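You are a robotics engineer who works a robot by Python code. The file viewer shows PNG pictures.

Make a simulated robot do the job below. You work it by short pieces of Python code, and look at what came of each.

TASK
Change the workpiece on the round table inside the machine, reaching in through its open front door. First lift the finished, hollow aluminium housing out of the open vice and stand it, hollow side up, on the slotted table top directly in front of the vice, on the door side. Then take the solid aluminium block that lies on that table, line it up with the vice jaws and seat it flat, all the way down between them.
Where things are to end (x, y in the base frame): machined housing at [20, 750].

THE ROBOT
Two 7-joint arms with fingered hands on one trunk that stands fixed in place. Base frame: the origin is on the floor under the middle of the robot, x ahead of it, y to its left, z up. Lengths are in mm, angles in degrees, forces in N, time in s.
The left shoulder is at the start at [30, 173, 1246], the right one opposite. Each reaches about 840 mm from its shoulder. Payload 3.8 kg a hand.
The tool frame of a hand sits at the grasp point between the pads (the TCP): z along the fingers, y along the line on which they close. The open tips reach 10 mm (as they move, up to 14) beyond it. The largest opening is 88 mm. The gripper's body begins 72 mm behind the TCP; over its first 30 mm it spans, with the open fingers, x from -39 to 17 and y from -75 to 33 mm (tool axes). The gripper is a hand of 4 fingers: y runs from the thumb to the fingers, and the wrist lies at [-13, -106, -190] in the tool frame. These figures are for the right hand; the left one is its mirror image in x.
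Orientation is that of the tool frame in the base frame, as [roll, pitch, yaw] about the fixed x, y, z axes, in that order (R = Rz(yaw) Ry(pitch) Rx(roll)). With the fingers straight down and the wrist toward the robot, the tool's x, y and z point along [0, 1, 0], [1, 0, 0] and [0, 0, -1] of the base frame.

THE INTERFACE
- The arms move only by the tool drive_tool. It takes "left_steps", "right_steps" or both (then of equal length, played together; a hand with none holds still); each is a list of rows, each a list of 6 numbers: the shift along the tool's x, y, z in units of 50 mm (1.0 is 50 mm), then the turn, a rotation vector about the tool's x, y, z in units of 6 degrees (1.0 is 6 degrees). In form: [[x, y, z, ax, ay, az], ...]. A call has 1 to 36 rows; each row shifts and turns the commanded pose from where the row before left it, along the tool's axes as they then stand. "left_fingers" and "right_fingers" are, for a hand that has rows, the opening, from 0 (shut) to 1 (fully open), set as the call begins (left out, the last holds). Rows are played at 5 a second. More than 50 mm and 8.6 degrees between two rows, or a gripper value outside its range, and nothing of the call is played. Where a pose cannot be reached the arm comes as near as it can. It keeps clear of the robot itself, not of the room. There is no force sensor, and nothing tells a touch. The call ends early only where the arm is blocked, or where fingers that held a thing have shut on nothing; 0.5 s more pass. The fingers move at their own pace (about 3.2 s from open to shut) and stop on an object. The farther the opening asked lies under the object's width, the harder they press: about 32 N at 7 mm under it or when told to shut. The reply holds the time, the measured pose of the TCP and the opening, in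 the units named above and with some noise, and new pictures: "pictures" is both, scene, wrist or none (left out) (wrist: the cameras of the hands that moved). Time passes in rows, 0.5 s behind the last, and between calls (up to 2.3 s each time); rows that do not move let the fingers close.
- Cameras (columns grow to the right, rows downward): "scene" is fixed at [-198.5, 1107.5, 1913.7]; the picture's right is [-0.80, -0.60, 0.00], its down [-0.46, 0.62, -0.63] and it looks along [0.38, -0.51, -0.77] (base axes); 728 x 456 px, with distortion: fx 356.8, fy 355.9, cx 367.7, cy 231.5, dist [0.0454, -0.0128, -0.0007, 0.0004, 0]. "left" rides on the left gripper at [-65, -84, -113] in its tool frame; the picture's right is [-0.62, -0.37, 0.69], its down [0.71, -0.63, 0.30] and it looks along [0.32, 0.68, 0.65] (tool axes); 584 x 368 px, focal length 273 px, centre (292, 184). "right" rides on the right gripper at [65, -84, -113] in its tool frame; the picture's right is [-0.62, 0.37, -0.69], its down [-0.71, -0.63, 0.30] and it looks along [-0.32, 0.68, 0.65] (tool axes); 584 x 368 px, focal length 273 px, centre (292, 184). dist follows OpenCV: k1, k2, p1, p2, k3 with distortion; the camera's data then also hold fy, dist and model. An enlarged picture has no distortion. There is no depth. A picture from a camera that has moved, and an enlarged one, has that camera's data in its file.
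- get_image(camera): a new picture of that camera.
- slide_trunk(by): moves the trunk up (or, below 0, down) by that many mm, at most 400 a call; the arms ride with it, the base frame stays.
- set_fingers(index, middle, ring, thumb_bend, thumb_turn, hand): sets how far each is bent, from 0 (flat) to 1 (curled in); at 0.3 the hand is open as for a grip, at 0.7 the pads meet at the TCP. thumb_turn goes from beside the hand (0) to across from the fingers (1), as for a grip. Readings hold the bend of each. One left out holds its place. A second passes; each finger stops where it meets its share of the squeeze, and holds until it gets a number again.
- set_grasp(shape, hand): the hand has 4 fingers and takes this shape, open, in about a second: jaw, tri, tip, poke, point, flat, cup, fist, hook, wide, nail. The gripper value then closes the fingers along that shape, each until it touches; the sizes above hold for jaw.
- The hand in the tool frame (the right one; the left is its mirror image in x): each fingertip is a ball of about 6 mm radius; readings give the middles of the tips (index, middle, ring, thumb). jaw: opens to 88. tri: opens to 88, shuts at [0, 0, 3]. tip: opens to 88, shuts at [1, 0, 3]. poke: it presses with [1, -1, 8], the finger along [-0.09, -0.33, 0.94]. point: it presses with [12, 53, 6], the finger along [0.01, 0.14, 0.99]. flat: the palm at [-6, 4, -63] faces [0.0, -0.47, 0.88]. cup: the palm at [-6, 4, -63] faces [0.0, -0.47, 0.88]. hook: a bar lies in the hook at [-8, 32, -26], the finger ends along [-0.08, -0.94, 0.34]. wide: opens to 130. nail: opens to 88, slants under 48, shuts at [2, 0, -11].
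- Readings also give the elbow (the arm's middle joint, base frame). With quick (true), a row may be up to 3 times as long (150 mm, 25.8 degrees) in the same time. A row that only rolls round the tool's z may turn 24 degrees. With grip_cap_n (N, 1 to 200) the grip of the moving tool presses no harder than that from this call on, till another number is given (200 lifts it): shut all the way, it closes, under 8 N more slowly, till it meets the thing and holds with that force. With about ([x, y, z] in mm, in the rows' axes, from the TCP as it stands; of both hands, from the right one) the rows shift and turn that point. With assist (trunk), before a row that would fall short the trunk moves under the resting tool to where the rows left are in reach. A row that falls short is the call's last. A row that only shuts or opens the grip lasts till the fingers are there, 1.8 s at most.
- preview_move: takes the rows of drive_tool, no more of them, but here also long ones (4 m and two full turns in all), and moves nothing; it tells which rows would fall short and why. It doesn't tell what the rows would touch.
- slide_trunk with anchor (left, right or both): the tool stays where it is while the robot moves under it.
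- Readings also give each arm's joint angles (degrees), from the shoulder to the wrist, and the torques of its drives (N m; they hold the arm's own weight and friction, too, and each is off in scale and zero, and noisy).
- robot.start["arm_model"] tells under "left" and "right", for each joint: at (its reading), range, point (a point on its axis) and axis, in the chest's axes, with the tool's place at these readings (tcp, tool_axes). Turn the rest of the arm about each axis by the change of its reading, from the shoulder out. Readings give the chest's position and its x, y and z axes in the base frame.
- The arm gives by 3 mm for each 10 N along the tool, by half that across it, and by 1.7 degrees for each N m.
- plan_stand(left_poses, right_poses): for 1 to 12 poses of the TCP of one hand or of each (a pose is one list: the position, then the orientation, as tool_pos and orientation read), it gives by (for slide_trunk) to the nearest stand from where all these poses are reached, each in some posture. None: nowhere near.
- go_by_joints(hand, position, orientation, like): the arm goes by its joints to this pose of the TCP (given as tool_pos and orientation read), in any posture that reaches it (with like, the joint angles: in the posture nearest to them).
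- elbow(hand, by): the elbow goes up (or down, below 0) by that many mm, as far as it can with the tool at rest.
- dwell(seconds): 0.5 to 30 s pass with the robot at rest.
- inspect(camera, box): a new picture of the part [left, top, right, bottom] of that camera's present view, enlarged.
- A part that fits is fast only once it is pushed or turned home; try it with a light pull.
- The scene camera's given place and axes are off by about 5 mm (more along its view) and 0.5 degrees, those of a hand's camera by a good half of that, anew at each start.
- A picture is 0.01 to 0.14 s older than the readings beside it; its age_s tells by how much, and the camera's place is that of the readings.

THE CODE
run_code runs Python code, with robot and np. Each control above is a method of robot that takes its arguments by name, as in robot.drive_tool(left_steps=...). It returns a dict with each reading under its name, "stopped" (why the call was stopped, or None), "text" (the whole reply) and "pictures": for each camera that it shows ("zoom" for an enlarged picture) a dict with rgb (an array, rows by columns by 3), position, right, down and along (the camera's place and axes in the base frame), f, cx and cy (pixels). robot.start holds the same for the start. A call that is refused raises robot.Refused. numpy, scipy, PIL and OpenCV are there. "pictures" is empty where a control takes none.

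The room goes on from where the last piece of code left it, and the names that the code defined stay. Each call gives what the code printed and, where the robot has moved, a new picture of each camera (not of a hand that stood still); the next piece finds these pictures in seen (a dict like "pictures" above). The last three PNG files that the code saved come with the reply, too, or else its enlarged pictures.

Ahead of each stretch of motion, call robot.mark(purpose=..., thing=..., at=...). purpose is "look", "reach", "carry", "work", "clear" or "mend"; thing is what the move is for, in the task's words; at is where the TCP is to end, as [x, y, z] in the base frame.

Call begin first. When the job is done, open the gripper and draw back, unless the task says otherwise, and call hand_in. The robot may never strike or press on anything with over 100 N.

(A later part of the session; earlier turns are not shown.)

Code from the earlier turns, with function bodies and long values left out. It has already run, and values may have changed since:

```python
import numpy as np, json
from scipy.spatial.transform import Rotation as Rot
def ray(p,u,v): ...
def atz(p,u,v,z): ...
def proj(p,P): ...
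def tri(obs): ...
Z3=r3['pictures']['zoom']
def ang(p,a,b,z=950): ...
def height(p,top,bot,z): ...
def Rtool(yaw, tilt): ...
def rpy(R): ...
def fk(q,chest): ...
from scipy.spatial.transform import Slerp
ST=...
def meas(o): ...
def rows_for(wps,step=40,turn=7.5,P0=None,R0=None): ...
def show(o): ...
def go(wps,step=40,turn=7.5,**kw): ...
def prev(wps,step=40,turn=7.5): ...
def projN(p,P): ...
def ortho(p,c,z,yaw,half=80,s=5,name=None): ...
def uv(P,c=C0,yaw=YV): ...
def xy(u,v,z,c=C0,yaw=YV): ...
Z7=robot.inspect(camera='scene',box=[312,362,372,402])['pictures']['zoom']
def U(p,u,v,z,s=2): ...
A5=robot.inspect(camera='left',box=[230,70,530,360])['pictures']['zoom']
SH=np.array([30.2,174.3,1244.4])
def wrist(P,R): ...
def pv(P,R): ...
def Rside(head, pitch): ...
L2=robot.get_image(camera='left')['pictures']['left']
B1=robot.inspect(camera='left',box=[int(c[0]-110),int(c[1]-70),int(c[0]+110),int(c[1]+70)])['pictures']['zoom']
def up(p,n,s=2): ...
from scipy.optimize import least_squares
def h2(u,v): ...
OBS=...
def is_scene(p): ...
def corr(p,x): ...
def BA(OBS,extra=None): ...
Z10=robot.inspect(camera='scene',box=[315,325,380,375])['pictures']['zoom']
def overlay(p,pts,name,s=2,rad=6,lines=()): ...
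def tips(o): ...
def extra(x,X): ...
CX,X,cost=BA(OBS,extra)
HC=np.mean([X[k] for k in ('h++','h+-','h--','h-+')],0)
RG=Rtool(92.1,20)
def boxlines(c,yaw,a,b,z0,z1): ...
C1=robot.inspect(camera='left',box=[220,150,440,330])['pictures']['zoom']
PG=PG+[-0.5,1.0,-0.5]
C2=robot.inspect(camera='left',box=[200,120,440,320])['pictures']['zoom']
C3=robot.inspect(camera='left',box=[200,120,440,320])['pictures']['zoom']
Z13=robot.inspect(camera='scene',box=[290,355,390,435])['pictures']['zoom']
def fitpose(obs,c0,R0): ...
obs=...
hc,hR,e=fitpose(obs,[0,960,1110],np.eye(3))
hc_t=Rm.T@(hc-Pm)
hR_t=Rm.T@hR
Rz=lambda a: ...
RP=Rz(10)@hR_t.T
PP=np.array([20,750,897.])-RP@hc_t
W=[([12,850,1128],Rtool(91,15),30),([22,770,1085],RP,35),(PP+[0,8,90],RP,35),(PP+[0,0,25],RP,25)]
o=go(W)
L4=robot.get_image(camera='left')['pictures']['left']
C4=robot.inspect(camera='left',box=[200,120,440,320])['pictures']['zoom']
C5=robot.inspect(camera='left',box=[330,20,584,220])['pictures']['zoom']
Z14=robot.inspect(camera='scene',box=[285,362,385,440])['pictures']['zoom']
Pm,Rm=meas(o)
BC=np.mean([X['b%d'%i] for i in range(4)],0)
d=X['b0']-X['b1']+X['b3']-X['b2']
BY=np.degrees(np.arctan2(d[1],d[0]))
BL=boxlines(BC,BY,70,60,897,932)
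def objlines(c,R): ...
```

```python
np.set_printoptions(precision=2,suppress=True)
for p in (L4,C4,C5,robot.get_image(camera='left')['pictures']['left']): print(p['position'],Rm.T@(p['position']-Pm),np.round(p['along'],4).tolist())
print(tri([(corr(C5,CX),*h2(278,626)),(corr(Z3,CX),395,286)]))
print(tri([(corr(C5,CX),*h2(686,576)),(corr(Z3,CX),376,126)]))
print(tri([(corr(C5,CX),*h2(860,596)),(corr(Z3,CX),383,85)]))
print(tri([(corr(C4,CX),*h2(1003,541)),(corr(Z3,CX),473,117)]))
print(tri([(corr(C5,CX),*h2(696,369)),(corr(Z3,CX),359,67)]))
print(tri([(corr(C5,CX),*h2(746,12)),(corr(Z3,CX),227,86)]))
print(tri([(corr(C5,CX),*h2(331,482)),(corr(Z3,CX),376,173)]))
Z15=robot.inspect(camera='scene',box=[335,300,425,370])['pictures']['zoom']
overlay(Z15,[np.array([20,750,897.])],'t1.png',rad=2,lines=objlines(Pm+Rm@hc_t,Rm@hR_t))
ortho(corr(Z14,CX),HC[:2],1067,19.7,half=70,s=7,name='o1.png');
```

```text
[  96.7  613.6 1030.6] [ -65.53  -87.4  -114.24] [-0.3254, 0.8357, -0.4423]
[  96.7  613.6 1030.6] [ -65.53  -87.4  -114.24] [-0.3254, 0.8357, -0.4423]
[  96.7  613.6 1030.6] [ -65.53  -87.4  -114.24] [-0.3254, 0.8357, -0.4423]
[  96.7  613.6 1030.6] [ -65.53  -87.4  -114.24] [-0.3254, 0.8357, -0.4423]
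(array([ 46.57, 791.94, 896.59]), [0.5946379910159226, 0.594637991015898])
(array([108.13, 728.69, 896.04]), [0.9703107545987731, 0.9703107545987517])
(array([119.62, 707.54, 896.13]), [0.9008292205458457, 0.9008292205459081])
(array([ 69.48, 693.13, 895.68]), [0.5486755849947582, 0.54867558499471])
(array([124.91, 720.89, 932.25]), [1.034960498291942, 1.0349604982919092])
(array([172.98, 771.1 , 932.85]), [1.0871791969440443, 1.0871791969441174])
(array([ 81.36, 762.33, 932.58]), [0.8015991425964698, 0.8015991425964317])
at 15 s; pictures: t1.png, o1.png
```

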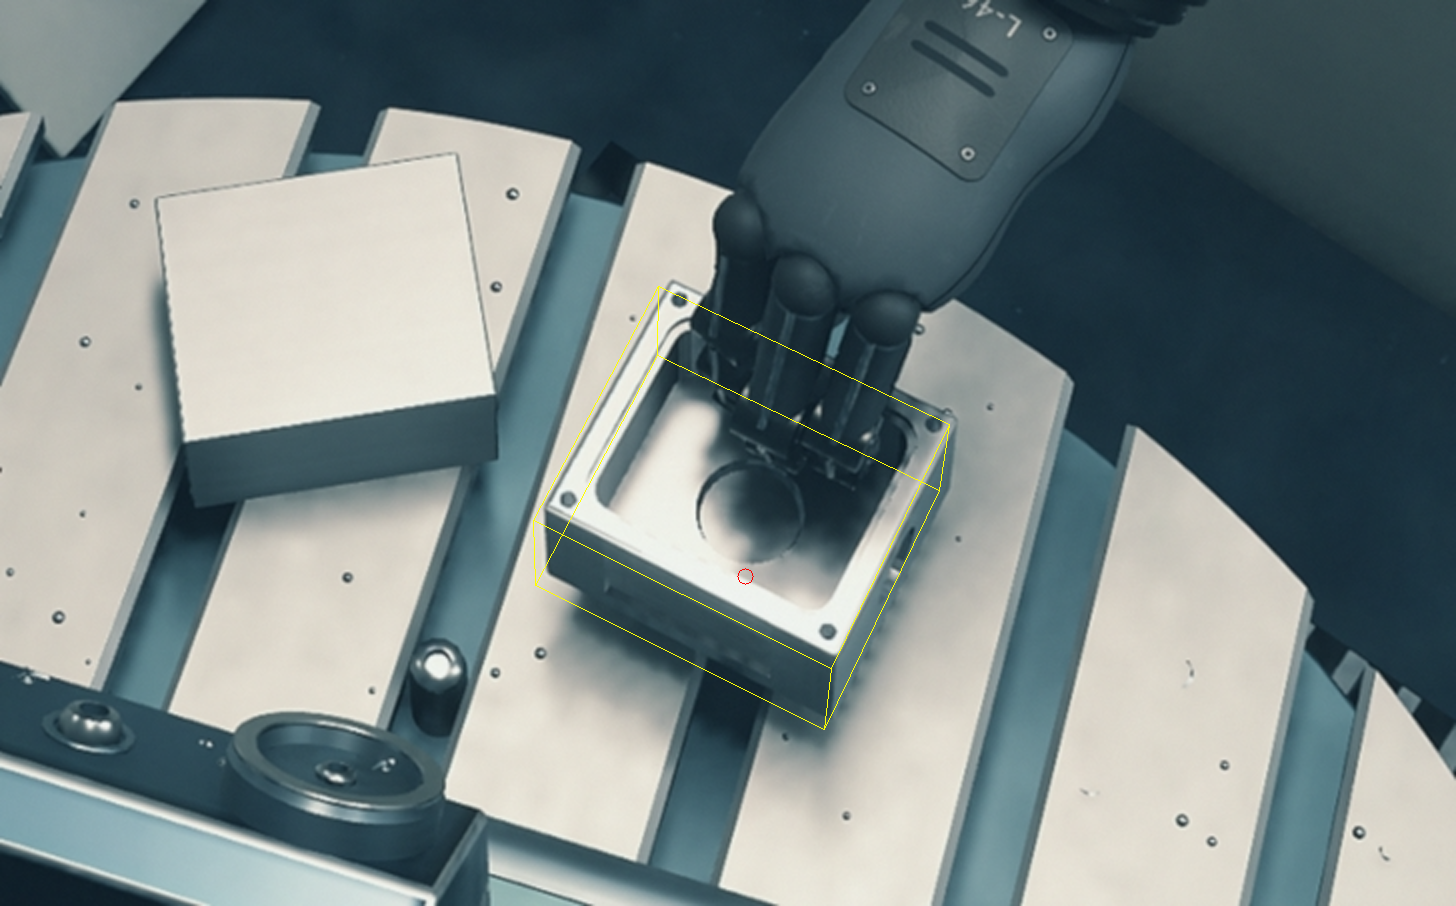

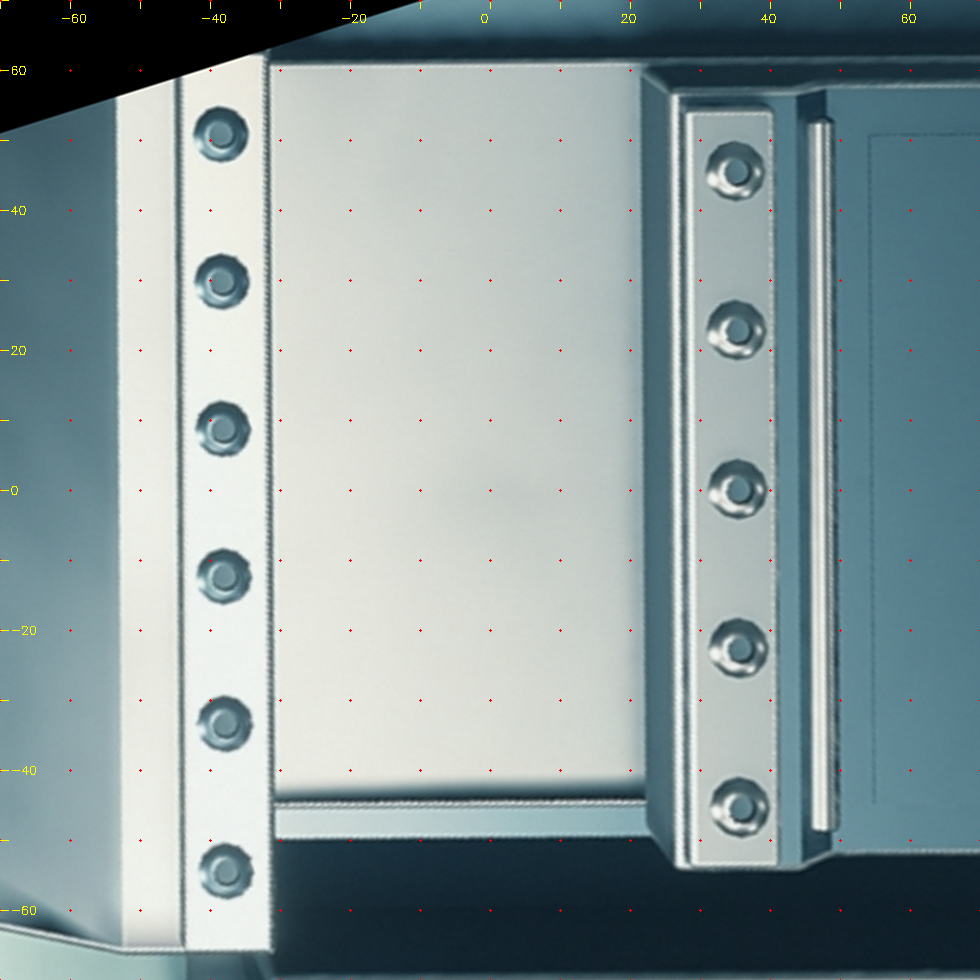

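```python
o=go([(PP+[0,0,6],RP,10),(PP+[0,0,-1.0],RP,4)])
robot.mark(purpose='clear',thing='finished aluminium housing',at=[float(v) for v in PP+[0,0,45]])
o=robot.drive_tool(left_steps=[[0]*6],left_fingers=0.33);show(o)
C6=robot.inspect(camera='left',box=[200,120,440,320])['pictures']['zoom']
Z16=robot.inspect(camera='scene',box=[335,300,425,370])['pictures']['zoom']
HL2=boxlines([20,750],10,70,60,896.5,931.5)
overlay(C6,tips(o),'t1.png',lines=HL2);overlay(Z16,tips(o),'t2.png',lines=HL2)
```

```text
stopped None
clock 16.5
left_tool_pos [30.8, 727.1, 921.9]
left_orientation [163.5, 1.5, -179.1]
left_opening 0.0
left_bend [0.7, 0.71, 0.71, 0.67, 1.0]
left_fingertips [[-4.0, 4.6, 4.0], [10.3, 3.8, 3.0], [22.9, 3.0, -0.6], [-0.8, -8.6, 2.0]]
left_joint angles [106.1, 45.4, 18.9, 104.9, 1.8, -42.1, -13.1]
left_joint torques [0.92, -11.11, 2.06, -2.42, -0.09, -0.68, 0.08]
left_elbow [-32.8, 474.9, 1350.5]
chest position [0.5, 1.1, 1246.2]
rows 4 err [0.17 0.46 3.26] [-0.05  0.18  0.16]
stopped None
clock 18.5
left_tool_pos [31.4, 726.1, 918.4]
left_orientation [163.5, 1.5, -179.1]
left_opening 28.3
left_bend [0.57, 0.57, 0.57, 0.58, 1.0]
left_fingertips [[-4.5, 19.7, 2.5], [9.6, 22.0, 2.1], [22.8, 21.4, -0.7], [0.2, -21.9, 3.5]]
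left_joint angles [106.0, 45.6, 18.9, 104.9, 1.8, -42.4, -13.2]
left_joint torques [0.06, -10.34, 1.57, -3.12, 0.07, -0.69, 0.02]
left_elbow [-29.2, 474.2, 1351.1]
chest position [0.5, 1.3, 1246.2]
at 18 s; pictures: scene, left, t1.png, t2.png
```

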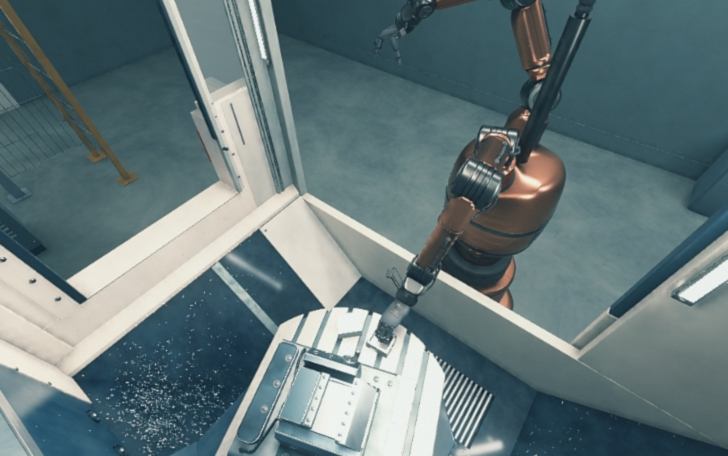

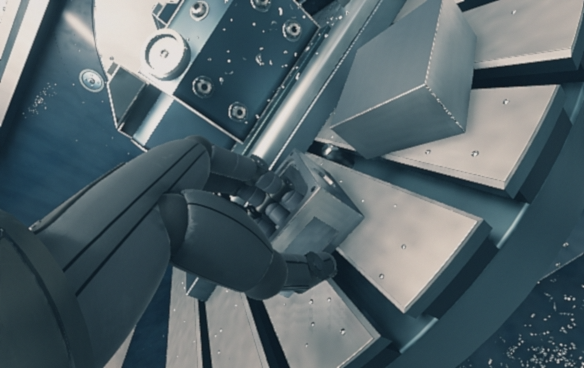

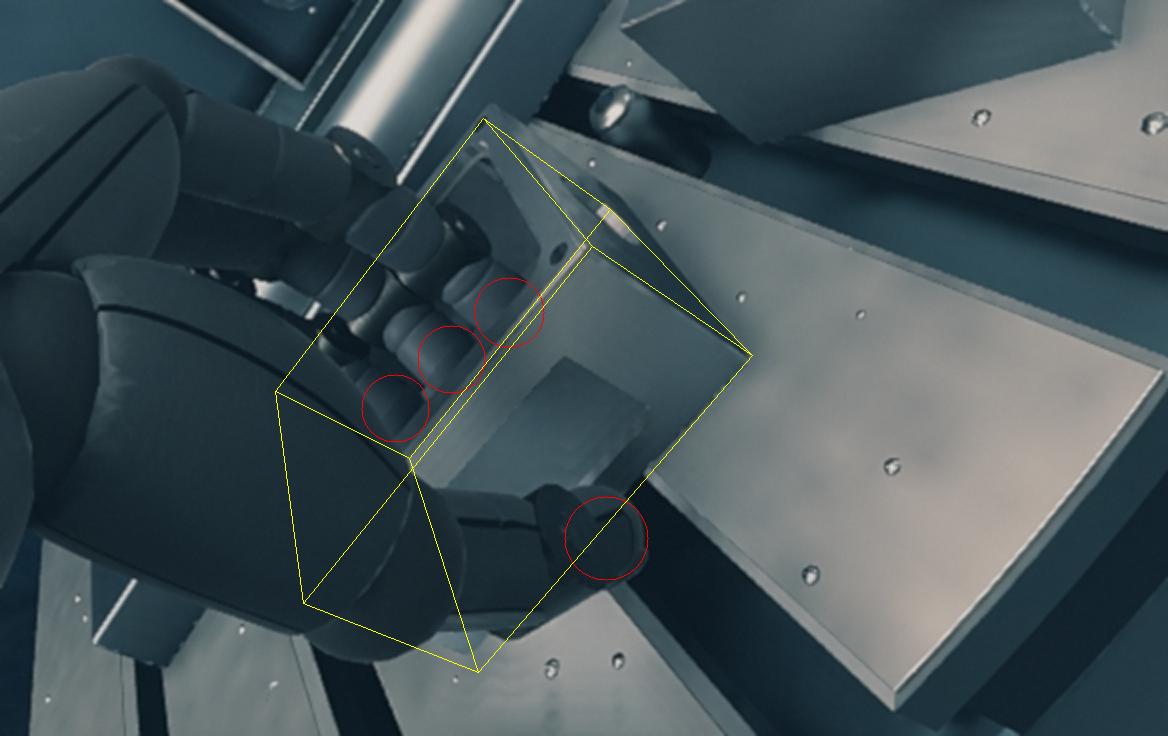

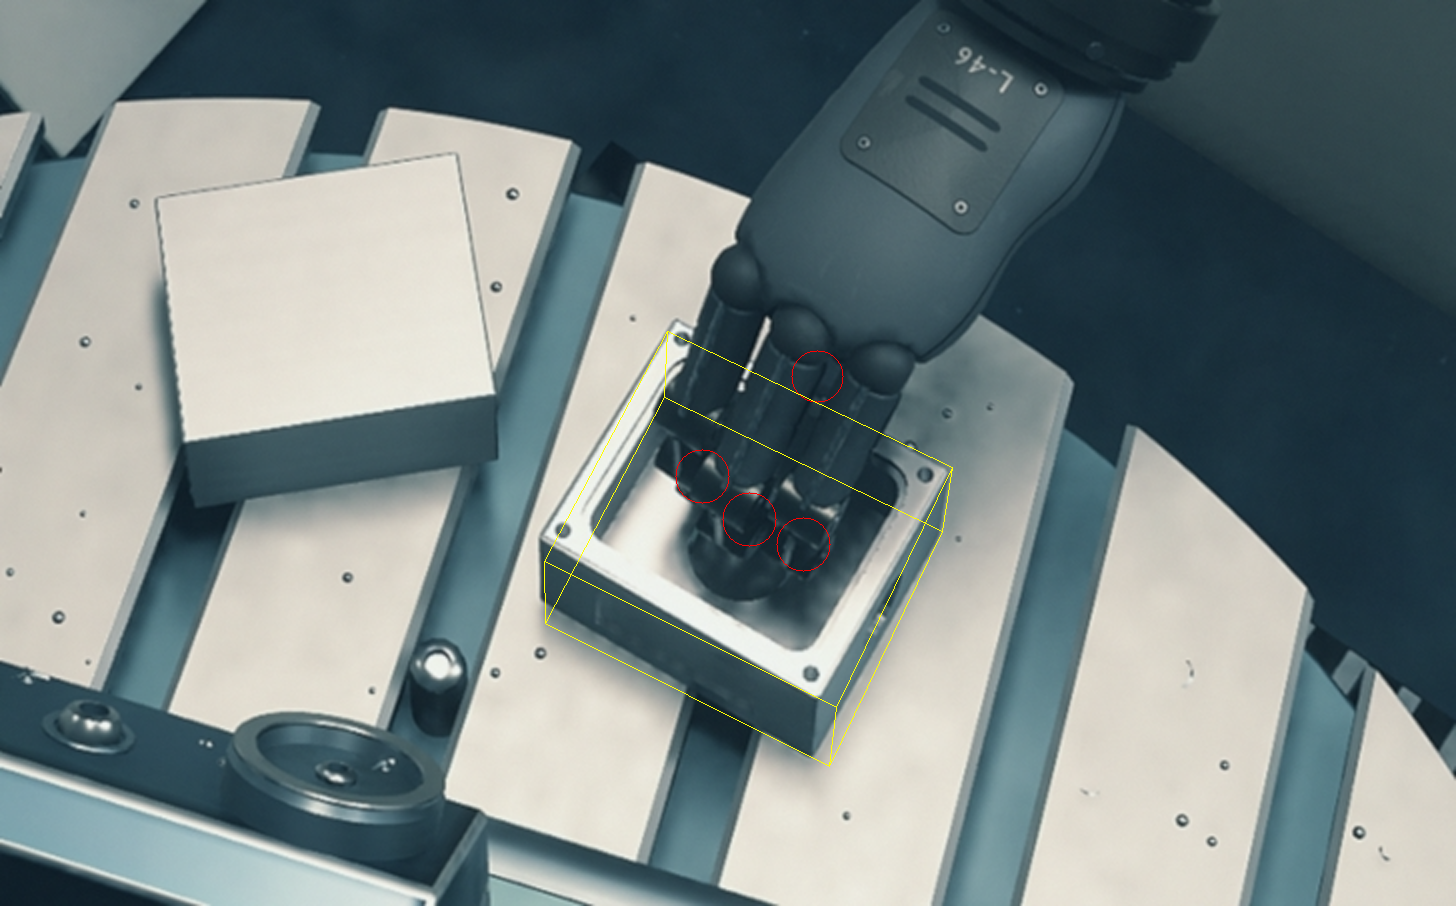

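```python
P2=np.array([17.0,880.2,1170.6]);R2=Rtool(92,18)
for n,a,b in [('iPIP',(560,290),(503,325)),('iDIP',(495,465),(541,337)),('mDIP',(578,640),(513,362)),('rPIP',(772,495),(427,380)),('rDIP',(700,665),(478,387))]:
    Xp,e=tri([(corr(Z10,CX),*h2(*a)),(corr(L2,CX),*h2(*b))]);print(n,R2.T@(Xp-P2),np.round(e,1))
# jaws: refine
OBS['sL1']+=[(C1,*h2(897,291)),(C2,*h2(822,324)),(C3,*h2(883,349))]
OBS['sL2']=[(Z14,*h2(557,295)),(B1,*h2(710,220)),(C1,*h2(803,239)),(C2,*h2(738,279)),(C3,*h2(804,312))]
OBS['sL3']=[(Z14,*h2(512,416)),(C3,*h2(741,280))]
OBS['sL5']=[(Z14,*h2(416,673)),(C3,*h2(645,232))]
OBS['sR2']+=[(C1,*h2(575,629)),(C3,*h2(679,709))]
OBS['sR3']=[(Z14,*h2(903,476)),(C3,*h2(624,636))]
OBS['sR4']=[(Z14,*h2(866,594)),(C3,*h2(579,578))]
OBS['stripL']+=[(C1,*h2(921,350)),(C2,*h2(838,387)),(C3,*h2(902,401))]
OBS['jawL']+=[(C1,*h2(950,381)),(C2,*h2(873,416)),(C3,*h2(927,423))]
OBS['jawLb']=[(Z7,*h2(459,343)),(B1,*h2(912,392)),(C1,*h2(1035,440)),(C2,*h2(965,478)),(C3,*h2(995,469))]
OBS['b0']+=[(C5,*h2(746,12))];OBS['b1']+=[(C5,*h2(696,369))];OBS['b2']+=[(C5,*h2(331,482))];OBS['d3']+=[(C5,*h2(278,626))]
CX1,X1,cost=BA(OBS,extra);print(np.round(CX1,2).tolist(),cost)
VC=HC[:2].copy()
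V=lambda P:uv(P,c=VC,yaw=20)
for n in X1: print(n,X1[n],V(X1[n]))
for z in (1040,1044,1048,1052): print(z,V(atz(corr(Z14,CX1),*h2(800,249),z)),V(atz(corr(C3,CX1),*h2(900,600),z)),V(atz(corr(C2,CX1),*h2(865,607),z)))
```

```text
iPIP [ -9.7   36.57 -31.65] [0.5 0.5]
iDIP [ -7.71  45.87 -11.29] [1. 1.]
mDIP [10.59 54.83 -6.64] [0. 0.]
rPIP [ 23.88  45.28 -35.27] [0.8 0.8]
rDIP [ 24.3   52.74 -13.1 ] [0.3 0.3]
[5.21, -13.87, 10.93, -0.42, -0.63, -0.77, 1.23, 3.05, 1.21, 0.33, -0.1, -0.38] 703.1385431715559
h++ [  23.06 1006.69 1109.3 ] [  36.47   14.94 1109.3 ]
h+- [  25.58  954.87 1109.72] [  21.11  -34.62 1109.72]
h-- [ -36.1  952.5 1110.4] [ -37.66  -15.75 1110.4 ]
h-+ [ -38.12 1003.86 1110.22] [ -21.99   33.2  1110.22]
sL1 [  40.79  950.75 1074.88] [  33.99  -43.69 1074.88]
sR1 [ -24.61  917.54 1076.06] [ -38.82  -52.53 1076.06]
sR2 [ -31.36  935.09 1074.07] [ -39.16  -33.73 1074.07]
stripL [  37.74  940.94 1073.25] [  27.77  -51.87 1073.25]
stripR [ -14.77  909.08 1074.56] [ -32.46  -63.85 1074.56]
jawL [  37.49  938.98 1067.25] [  26.86  -53.62 1067.25]
jawLb [  37.81  938.54 1047.33] [  27.02  -54.15 1047.33]
jawR [ -13.31  907.7  1069.42] [ -31.57  -65.64 1069.42]
jawRb [ -14.3   909.64 1042.18] [ -31.83  -63.48 1042.18]
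bar [  -7.45  899.76 1050.47] [ -28.78  -75.11 1050.47]
b0 [172.09 774.63 930.84] [  97.14 -254.09  930.84]
b1 [123.84 723.79 930.7 ] [  34.41 -285.37  930.7 ]
b2 [ 80.39 764.75 930.95] [   7.59 -232.02  930.95]
b3 [128.54 815.66 930.92] [  70.25 -200.65  930.92]
d0 [ 90.55 807.01 895.75] [  31.59 -195.78  895.75]
d1 [174.3  800.58 895.67] [ 108.1  -230.47  895.67]
d2 [136.1  853.25 895.63] [  90.21 -167.91  895.63]
d3 [ 45.77 794.13 895.58] [ -14.89 -192.58  895.58]
sL2 [  32.88  972.18 1075.09] [  33.89  -20.85 1075.09]
sL3 [  25.11  993.17 1075.62] [  33.77    1.53 1075.62]
sL5 [   9.65 1035.42 1075.08] [  33.7    46.52 1075.08]
sR3 [ -39.01  952.87 1063.27] [ -40.27  -14.4  1063.27]
sR4 [ -46.42  972.89 1064.08] [ -40.39    6.94 1064.08]
1040 [  -1.83  -51.49 1040.  ] [  -2.5   -46.27 1040.  ] [   3.33  -47.2  1040.  ]
1044 [  -2.44  -50.49 1044.  ] [  -2.07  -49.31 1044.  ] [   3.94  -50.54 1044.  ]
1048 [  -3.06  -49.49 1048.  ] [  -1.64  -52.36 1048.  ] [   4.55  -53.88 1048.  ]
1052 [  -3.68  -48.49 1052.  ] [  -1.2  -55.4 1052. ] [   5.17  -57.22 1052.  ]
at 18 s; pictures: none, as the robot has not moved
```

```python
OBS['sR2']=OBS['sR2'][:-1]+[(C3,*h2(624,636))];OBS['sR1']+=[(C3,*h2(679,709))]
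OBS['sR3']=[(Z14,*h2(903,476)),(C3,*h2(579,578))];del OBS['sR4']
CX1,X1,cost=BA(OBS,extra);print(np.round(CX1,2).tolist(),cost)
for n in X1: print(n,X1[n],V(X1[n]),np.round(tri([(corr(p,CX1),u,v) for p,u,v in OBS[n]])[1],1))
for z in (1040,1044,1048,1052): print(z,V(atz(corr(Z14,CX1),*h2(800,249),z)),V(atz(corr(C3,CX1),*h2(900,600),z)),V(atz(corr(C2,CX1),*h2(865,607),z)))
print(np.linalg.norm(X1['b0']-X1['b1']),np.linalg.norm(X1['b1']-X1['b2']))
```

```text
[6.19, -4.87, 1.57, 0.26, -0.56, -0.2, 1.96, 2.1, -2.81, 0.34, -0.05, -0.41] 91.32812433260872
h++ [  24.55 1008.72 1107.96] [  38.56   16.33 1107.96] [0.5 0.2 0.4]
h+- [  26.64  956.74 1108.11] [  22.75  -33.23 1108.11] [0.4 0.3 0.7]
h-- [ -35.4   954.28 1108.72] [ -36.39  -14.32 1108.72] [0.6 0.6]
h-+ [ -37.54 1006.31 1108.67] [ -20.61   35.31 1108.67] [0.4 0.4]
sL1 [  42.56  951.76 1072.75] [  36.01  -43.35 1072.75] [0.2 0.3 1.2 0.5 0.6 0.8]
sR1 [ -23.95  918.95 1074.02] [ -37.72  -51.43 1074.02] [0.1 0.4 0.9 0.6]
sR2 [ -31.26  938.67 1074.34] [ -37.84  -30.41 1074.34] [0.1 0.4 1.  0.6 0.8]
stripL [  39.43  941.8  1071.  ] [  29.65  -51.64 1071.  ] [0.6 0.2 1.2 0.5 0.4 0.6]
stripR [ -14.    910.14 1072.33] [ -31.38  -63.12 1072.33] [0.1 0.5 0.6]
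jawL [  39.2   939.72 1064.92] [  28.73  -53.51 1064.92] [0.2 0.3 0.9 0.4 0.7 0.7]
jawLb [  39.66  939.06 1044.28] [  28.94  -54.29 1044.28] [0.5 1.1 0.5 0.8 0.9]
jawR [  -8.66  901.73 1074.93] [ -29.24  -72.85 1074.93] [0. 0.]
jawRb [  -9.62  903.66 1048.08] [ -29.48  -70.7  1048.08] [0.1 0.1]
bar [  -6.4   900.45 1048.09] [ -27.55  -74.81 1048.09] [0.2 0.5 0.3]
b0 [174.91 772.79 931.54] [  99.16 -256.79  931.54] [0.3 0.2 0.5]
b1 [126.35 722.09 931.08] [  36.19 -287.83  931.08] [0.5 0.2 0.3]
b2 [ 82.84 763.34 931.21] [   9.41 -234.18  931.21] [0.5 0.  0.5]
b3 [131.35 814.08 931.18] [  72.35 -203.09  931.18] [0. 0.]
d0 [ 93.22 805.75 895.53] [  33.67 -197.88  895.53] [0.1 0.1]
d1 [177.53 798.77 895.76] [ 110.51 -233.27  895.76] [0.1 0.1]
d2 [139.23 852.03 895.56] [  92.74 -170.13  895.56] [0.1 0.1]
d3 [ 47.98 793.12 895.4 ] [ -13.16 -194.27  895.4 ] [0.3 0.2 0.5]
sL2 [  34.57  973.48 1072.95] [  35.93  -20.2  1072.95] [0.  1.1 0.5 0.8 0.5]
sL3 [  26.9   994.82 1073.54] [  36.01    2.47 1073.54] [0.3 0.3]
sL5 [  11.35 1037.55 1073.4 ] [  36.02   47.95 1073.4 ] [0.5 0.5]
sR3 [ -38.29  958.87 1074.63] [ -37.54   -9.01 1074.63] [0.2 0.2]
1040 [  -0.05  -50.47 1040.  ] [  -1.18  -48.93 1040.  ] [   4.63  -49.8  1040.  ]
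1044 [  -0.7   -49.42 1044.  ] [  -0.75  -51.97 1044.  ] [   5.23  -53.14 1044.  ]
1048 [  -1.34  -48.38 1048.  ] [  -0.32  -55.01 1048.  ] [   5.84  -56.47 1048.  ]
1052 [  -1.99  -47.33 1052.  ] [   0.11  -58.05 1052.  ] [   6.45  -59.81 1052.  ]
70.21234464624361 59.95887668968356
at 18 s; pictures: none, as the robot has not moved
```

```python
def key(p): return tuple(np.round(p['position'],1))
def BA2(OBS,extra=None):
    names=list(OBS);X0=np.array([tri(OBS[n])[0] for n in names])
    views=sorted({key(p) for n in names for p,_,_ in OBS[n] if not is_scene(p)});nv=len(views)
    def res(x):
        vo=x[12:12+6*nv].reshape(-1,6)
        X=dict(zip(names,x[12+6*nv:].reshape(-1,3)));r=list(x[:12]/np.array([3,3,6,.3,.3,.3,2,2,3,.2,.2,.2]))+list((vo/[.6,.6,.6,.08,.08,.08]).ravel())
        cache={}
        for n in names:
            for p,u,v in OBS[n]:
                if id(p) not in cache:
                    xx=x[:12].copy()
                    if not is_scene(p): xx[6:]+=vo[views.index(key(p))]
                    cache[id(p)]=corr(p,xx)
                o_,d=ray(cache[id(p)],u,v);e=X[n]-o_;r+=list((e-d*(e@d))/0.35)
        for grp in (['b0','b1','b2','b3'],['d0','d1','d2','d3'],['sL1','sL2','sL3','sL5'],['sR1','sR2','sR3']):
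            z=np.array([X[g][2] for g in grp]);r+=list((z-z.mean())/.3)
        if extra: r+=list(extra(x,X))
        return np.array(r)
    s=least_squares(res,np.r_[np.zeros(12+6*nv),X0.ravel()]);return s.x[:12],dict(zip(names,s.x[12+6*nv:].reshape(-1,3))),s.cost,dict(zip(views,s.x[12:12+6*nv].reshape(-1,6)))
for k in ('jawR','jawRb'): OBS.pop(k,None)
CX,X,cost,VO=BA2(OBS,extra);print(np.round(CX,2).tolist(),cost)
for k in VO: print(VO[k])
for n in X: print(n,X[n],V(X[n]))
BC=np.mean([X['b%d'%i] for i in range(4)],0);d=X['b0']-X['b1']+X['b3']-X['b2'];BY=np.degrees(np.arctan2(d[1],d[0]));print(BC,BY)
ZT=np.mean([X['d%d'%i][2] for i in range(4)])
# block frame: x across (60), y along (70), z up, origin bottom centre
def Rg(rho,t): return Rot.from_euler('y',rho,degrees=True).as_matrix()@Rtool(90,t)
gR=Rg(-40,15)
TIP=lambda h:np.array([[-5,h,3],[8.6,h,2.8],[23,h,0.3],[0,-h,1.5]])
gP=np.array([6,0,0.]);gP[2]=10-(gR@TIP(42)[3])[2];print(gP)
print(gP+TIP(42)@gR.T);print(gP+TIP(50)@gR.T)
print('knuckles',gP+np.array([[-9.7,36.6,-31.6],[-7.7,45.9,-11.3],[23.9,45.3,-35],[24.3,52.7,-13]])@gR.T)
Rb=Rz(BY-90);Ob=np.r_[BC[:2],ZT]
PB,RB=Ob+Rb@gP,Rb@gR;print(PB,rpy(RB),wrist(PB,RB))
for v in (-10,-15,-20,-25):
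    Ov=xy(-1,v,1068,c=VC,yaw=20);P=Ov+Rz(20)@gP;R=Rz(20)@gR;print(v,np.linalg.norm(wrist(P,R)-SH),pv(P,R).split('left fingertips')[0])
```

```text
[1.87, -3.91, 4.03, 0.32, -0.24, -0.26, 0.55, 1.66, -2.86, 0.21, 0.04, -0.05] 25.50116905990192
[ 0.36  0.57 -0.19 -0.03  0.02  0.01]
[-0.16  0.64  0.03 -0.03 -0.01  0.01]
[ 0.61  0.25 -0.04 -0.01  0.04 -0.  ]
[-0.01 -0.88  0.11  0.07  0.   -0.  ]
[-0.38  0.09  0.62 -0.01 -0.03  0.  ]
[-0.4  -0.09 -0.82  0.02 -0.02 -0.03]
h++ [  24.48 1007.84 1109.22] [  38.19   15.53 1109.22]
h+- [  26.51  955.92 1109.69] [  22.35  -33.95 1109.69]
h-- [ -35.38  953.76 1111.37] [ -36.55  -14.81 1111.37]
h-+ [ -37.22 1005.44 1111.1 ] [ -20.6    34.38 1111.1 ]
sL1 [  41.91  950.52 1074.26] [  34.97  -44.29 1074.26]
sR1 [ -24.29  918.13 1076.04] [ -38.32  -52.08 1076.04]
sR2 [ -31.5   937.78 1076.1 ] [ -38.38  -31.16 1076.1 ]
stripL [  38.76  940.6  1072.59] [  28.61  -52.54 1072.59]
stripR [ -14.36  909.57 1074.45] [ -31.91  -63.53 1074.45]
jawL [  38.5   938.5  1066.56] [  27.66  -54.42 1066.56]
jawLb [  38.85  937.74 1046.06] [  27.72  -55.25 1046.06]
bar [  -6.92  899.81 1050.26] [ -28.26  -75.24 1050.26]
b0 [173.03 771.32 932.97] [  96.89 -257.53  932.97]
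b1 [124.49 720.78 932.9 ] [  33.99 -288.42  932.9 ]
b2 [ 81.25 762.13 932.94] [   7.5  -234.78  932.94]
b3 [129.71 812.72 932.82] [  70.34 -203.81  932.82]
d0 [ 91.52 804.23 897.34] [  31.55 -198.73  897.34]
d1 [175.59 797.01 897.44] [ 108.08 -234.27  897.44]
d2 [137.52 850.21 897.31] [  90.5  -171.25  897.31]
d3 [ 46.55 791.82 897.3 ] [ -14.95 -195.01  897.3 ]
sL2 [  33.97  972.17 1074.29] [  34.91  -21.24 1074.29]
sL3 [  26.33  993.32 1074.3 ] [  34.97    1.26 1074.3 ]
sL5 [  10.94 1035.84 1074.21] [  35.05   46.48 1074.21]
sR3 [ -38.62  957.64 1076.04] [ -38.27  -10.06 1076.04]
[127.12 766.74 932.91] 46.19598393851496
[ 6.    0.   19.44]
[[  4.71  41.35  28.76]
 [ -5.84  41.29  20.16]
 [-18.42  40.65  12.76]
 [ 13.92 -40.18  10.  ]]
[[  3.37  49.07  30.34]
 [ -7.17  49.02  21.75]
 [-19.75  48.37  14.34]
 [ 15.25 -47.91   8.41]]
knuckles [[-12.28  27.17  56.31]
 [ -2.75  41.41  41.85]
 [-41.58  34.7   38.95]
 [-29.45  47.54  23.89]]
[131.45 762.58 916.78] [np.float64(165.0), np.float64(40.00000000000001), np.float64(136.19598393851493)] [ -52.79  729.28 1028.32]
-10 624.9393100108515 every row is in reach

-15 620.0748560309092 every row is in reach

-20 615.2125754295556 every row is in reach

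-25 610.3525201484634 every row is in reach
at 18 s; pictures: scene
```

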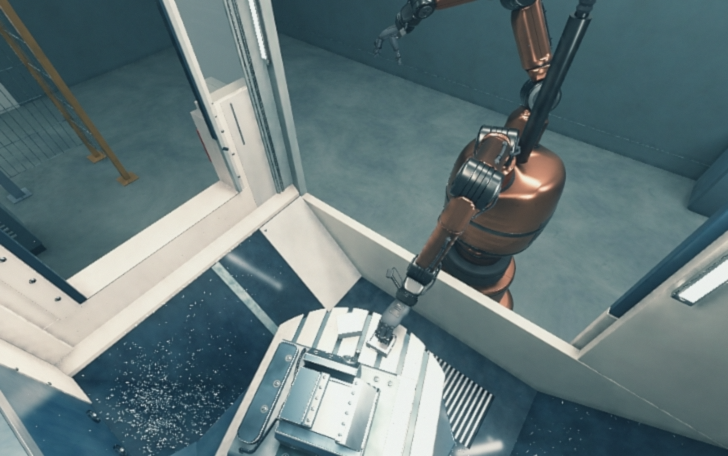

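```python
gP=np.array([6,0,18.8]);PB=Ob+Rb@gP
W1=[(PP+[0,-2,32],RP,17)]
W2=[(np.array([80,742,975.]),Slerp([0,1],Rot.from_matrix([RP,RB]))(0.5).as_matrix(),12),(PB+[2,2,42],RB,12)]
prev(W1+W2+[(PB,RB,12)])
robot.mark(purpose='clear',thing='finished aluminium housing',at=[float(v) for v in W1[0][0]])
o=go(W1)
robot.mark(purpose='reach',thing='solid aluminium block',at=[float(v) for v in PB])
o=go(W2,left_fingers=1.0)
BL=boxlines(BC,BY,70,60,ZT,ZT+35.4)
C7=robot.inspect(camera='left',box=[230,120,500,360])['pictures']['zoom']
Z17=robot.inspect(camera='scene',box=[320,280,440,370])['pictures']['zoom']
overlay(C7,tips(o),'t1.png',lines=BL);overlay(Z17,tips(o),'t2.png',lines=BL+HL2)
```

```text
17 every row is in reach
left fingertips at the last pose, as now bent (base frame): [[147.0, 775.0, 921.0], [140.0, 784.0, 912.0], [130.0, 792.0, 905.0], [121.0, 744.0, 909.0]]
stopped None
clock 19.3
left_tool_pos [30.9, 723.1, 952.6]
left_orientation [163.4, 1.5, -179.1]
left_opening 28.3
left_bend [0.57, 0.57, 0.57, 0.58, 1.0]
left_fingertips [[-4.5, 19.7, 2.5], [9.6, 22.0, 2.1], [22.8, 21.4, -0.7], [0.2, -21.9, 3.5]]
left_joint angles [106.5, 39.8, 19.0, 108.6, 2.6, -40.4, -12.2]
left_joint torques [0.98, -10.93, 1.81, -2.62, -0.06, -0.69, 0.12]
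left_elbow [-25.1, 464.0, 1381.4]
chest position [0.5, 1.4, 1246.2]
rows 2 err [ 0.27 -1.54  0.96] [0.05 0.18 0.16]
stopped None
clock 22.0
left_tool_pos [134.1, 765.9, 957.8]
left_orientation [165.1, 39.9, 136.2]
left_opening 79.9
left_bend [0.31, 0.3, 0.3, 0.35, 0.98]
left_fingertips [[-4.7, 49.6, 2.1], [8.6, 49.6, 3.0], [22.9, 50.1, 0.4], [0.0, -49.8, 0.9]]
left_joint angles [108.1, 65.2, 25.7, 50.8, -125.0, -54.9, 103.7]
left_joint torques [1.23, -13.08, 3.6, -4.69, 0.49, -0.38, -0.03]
left_elbow [-48.7, 488.4, 1243.5]
chest position [0.6, 1.6, 1245.8]
rows 11 err [ 0.65  1.32 -0.35] [ 0.01  0.13 -0.06]
at 22 s; pictures: scene, left, t1.png, t2.png
```

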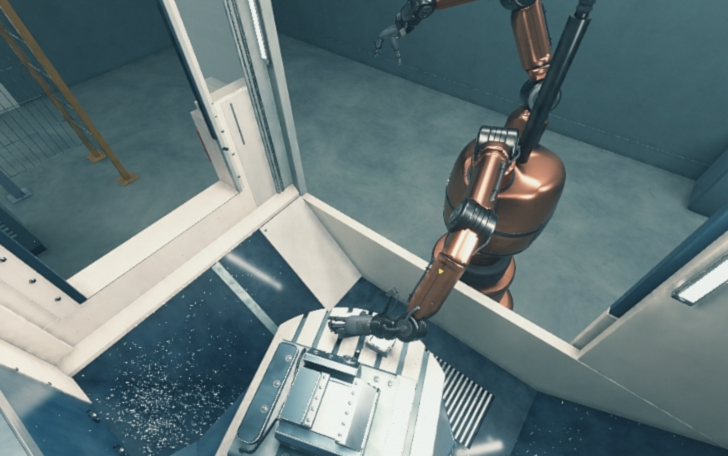

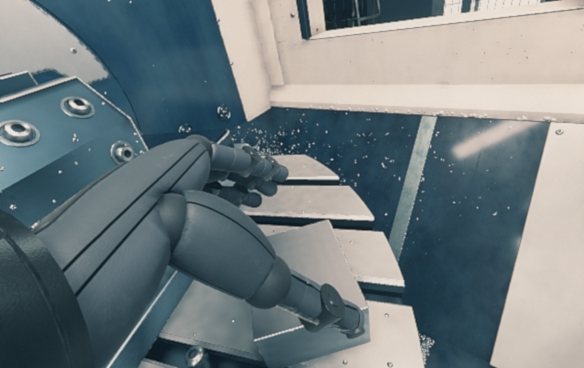

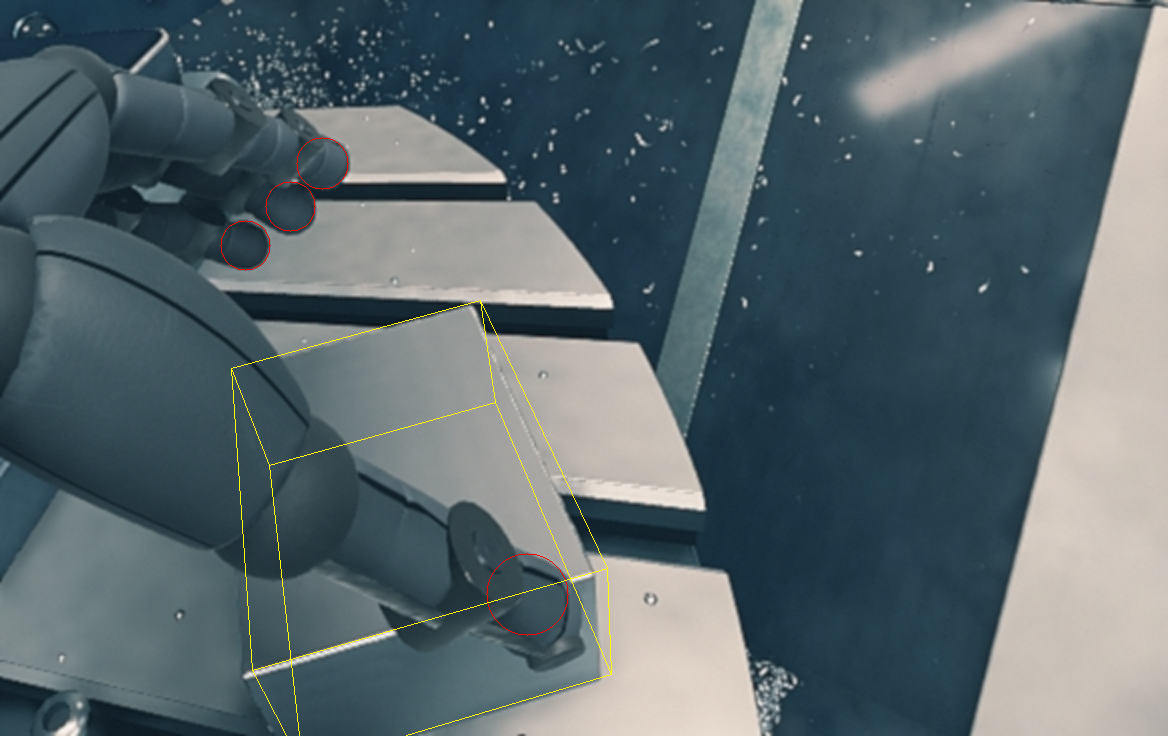

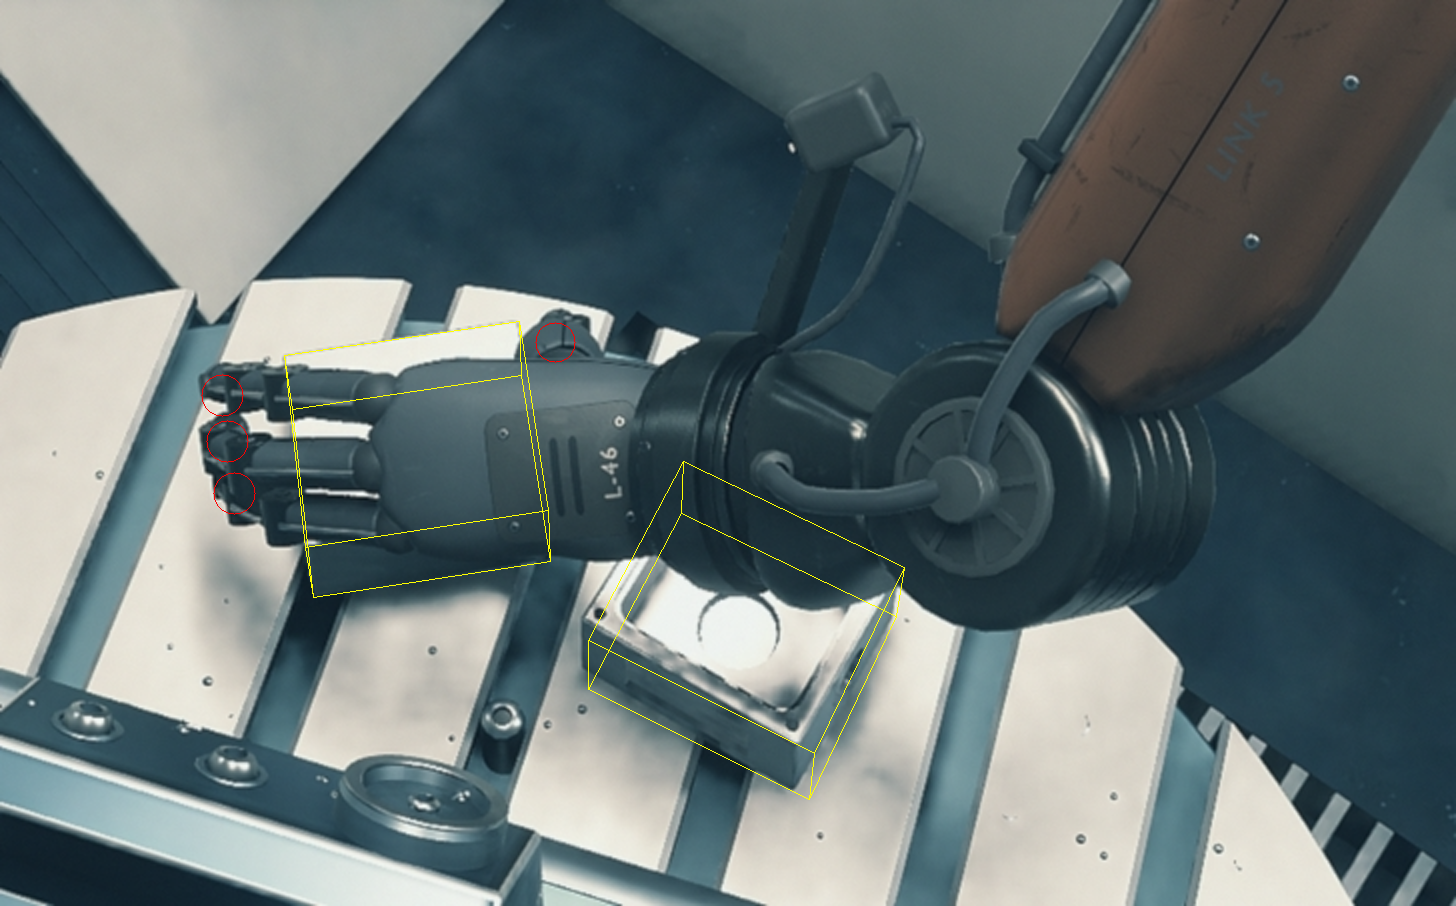

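```python
gP=np.array([5,0,19.6]);PB=Ob+Rb@gP
o=go([(PB+[1,1,12],RB,15),(PB,RB,6)])
o=robot.drive_tool(left_steps=[[0]*6],left_fingers=0.55);show(o)
C8=robot.inspect(camera='left',box=[200,120,470,360])['pictures']['zoom']
Z18=robot.inspect(camera='scene',box=[315,295,405,365])['pictures']['zoom']
overlay(C8,tips(o),'t1.png',lines=BL);overlay(Z18,tips(o),'t2.png',lines=BL+HL2)
print([Rb.T@(t-Ob) for t in tips(o)])
```

```text
stopped None
clock 25.5
left_tool_pos [129.3, 762.8, 917.5]
left_orientation [165.0, 39.9, 136.1]
left_opening 79.9
left_bend [0.31, 0.3, 0.3, 0.35, 0.98]
left_fingertips [[-4.7, 49.6, 2.1], [8.6, 49.6, 3.0], [22.9, 50.1, 0.4], [0.0, -49.8, 0.9]]
left_joint angles [106.2, 72.2, 23.9, 43.1, -124.8, -56.5, 103.0]
left_joint torques [0.87, -13.16, 2.94, -4.65, 0.49, -0.37, -0.02]
left_elbow [-44.8, 485.2, 1203.5]
chest position [0.5, 1.4, 1245.8]
rows 5 err [-1.43 -0.48  0.55] [ 0.07  0.07 -0.1 ]
stopped None
clock 26.8
left_tool_pos [128.9, 762.8, 917.9]
left_orientation [165.3, 39.9, 136.3]
left_opening 64.7
left_bend [0.41, 0.41, 0.4, 0.47, 0.98]
left_fingertips [[-3.7, 37.9, 2.3], [10.8, 38.3, 2.7], [23.3, 39.2, -0.2], [-0.4, -39.9, 2.3]]
left_joint angles [106.1, 72.1, 23.7, 43.0, -125.0, -56.6, 103.4]
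left_joint torques [-0.08, -12.7, 3.02, -5.1, 0.46, -0.85, 0.03]
left_elbow [-43.3, 486.7, 1204.0]
chest position [0.4, 1.4, 1245.8]
[array([ 2.04, 35.63, 28.6 ]), array([-8.9 , 36.1 , 19.08]), array([-20.44,  36.21,  13.39]), array([ 12.31, -39.6 ,  11.34])]
at 27 s; pictures: scene, left, t1.png, t2.png
```

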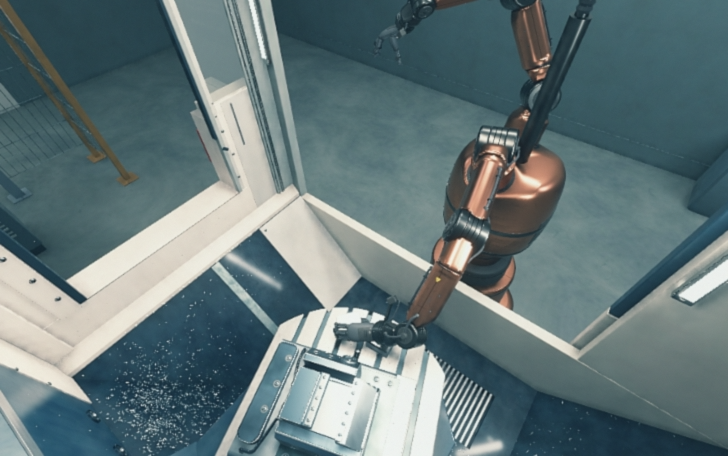

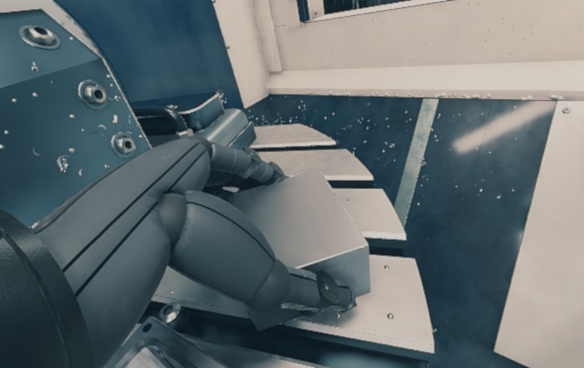

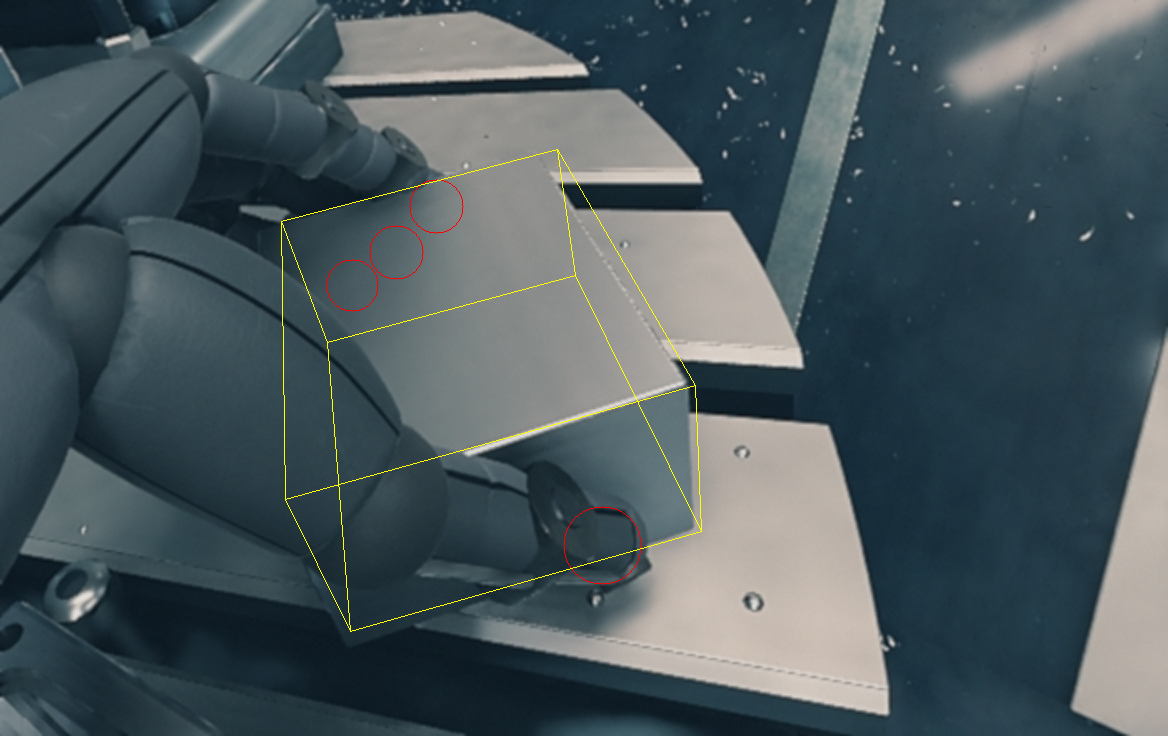

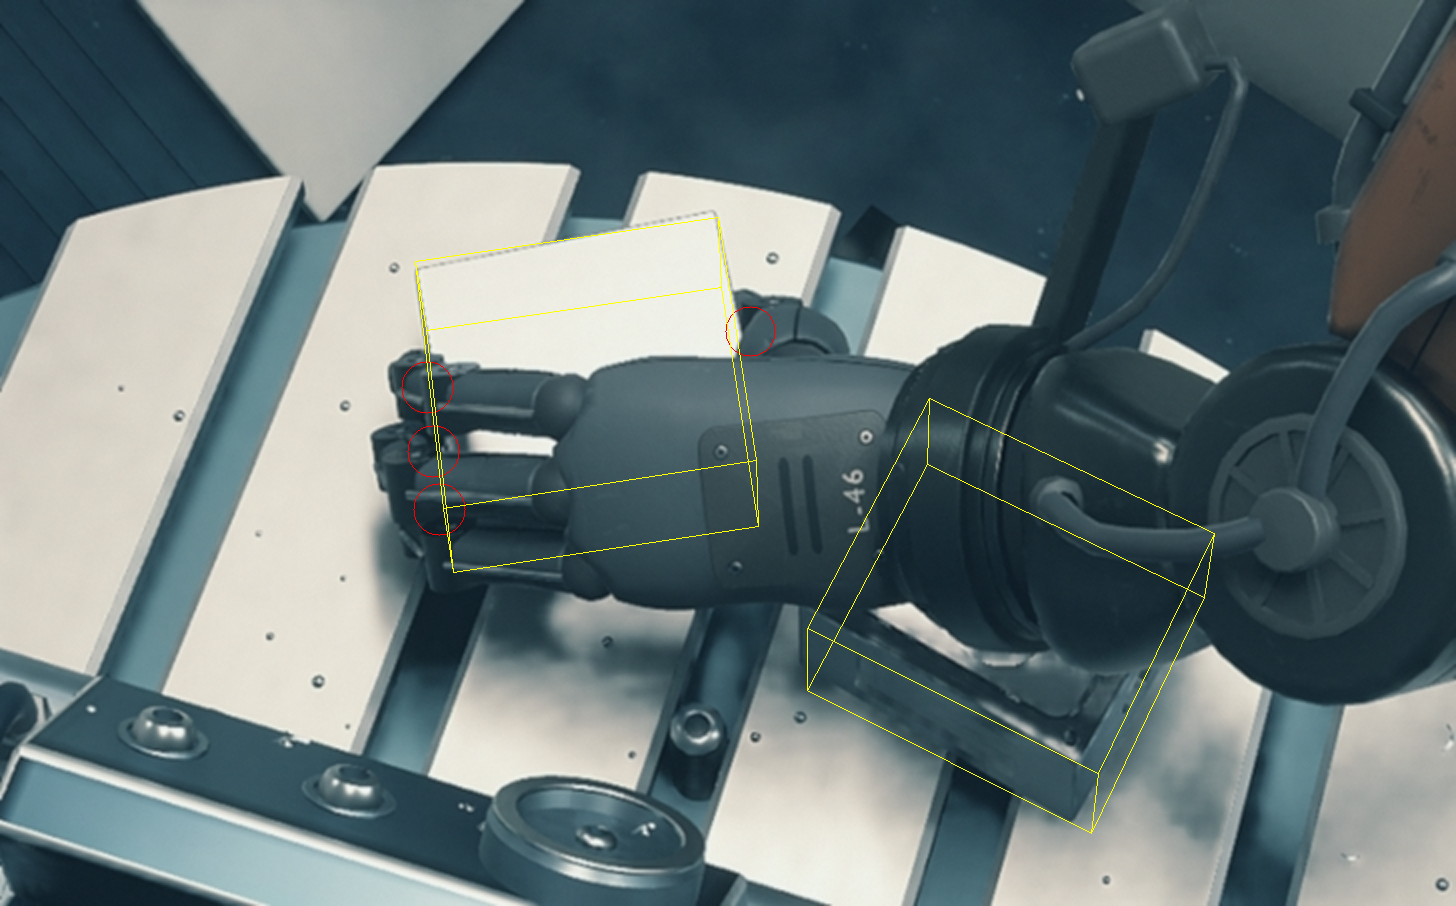

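```python
Ov=xy(-2,-18,1080,c=VC,yaw=20);PV=Ov+Rz(20)@gP;RV=Rz(20)@gR
robot.mark(purpose='carry',thing='solid aluminium block',at=[float(v) for v in PV])
o=go([(PB+[0,0,16],RB,8),(PB+[-2,0,56],RB,20)])
C9=robot.inspect(camera='left',box=[200,120,470,360])['pictures']['zoom']
Z19=robot.inspect(camera='scene',box=[315,285,405,355])['pictures']['zoom']
up(C9,'t1.png');up(Z19,'t2.png')
```

```text
stopped None
clock 28.2
left_tool_pos [129.8, 762.7, 972.1]
left_orientation [164.9, 39.8, 136.3]
left_opening 64.6
left_bend [0.41, 0.41, 0.4, 0.47, 0.99]
left_fingertips [[-3.7, 37.9, 2.3], [10.8, 38.3, 2.7], [23.3, 39.2, -0.2], [0.6, -39.2, 2.9]]
left_joint angles [109.7, 62.5, 26.7, 54.2, -124.9, -54.5, 103.3]
left_joint torques [0.85, -13.89, 4.63, -6.18, 0.79, -1.17, 0.17]
left_elbow [-58.7, 486.8, 1257.5]
chest position [0.6, 1.7, 1246.0]
rows 5 err [ 1.07 -0.58 -0.85] [0.19 0.09 0.17]
at 28 s; pictures: scene, left, t1.png, t2.png
```

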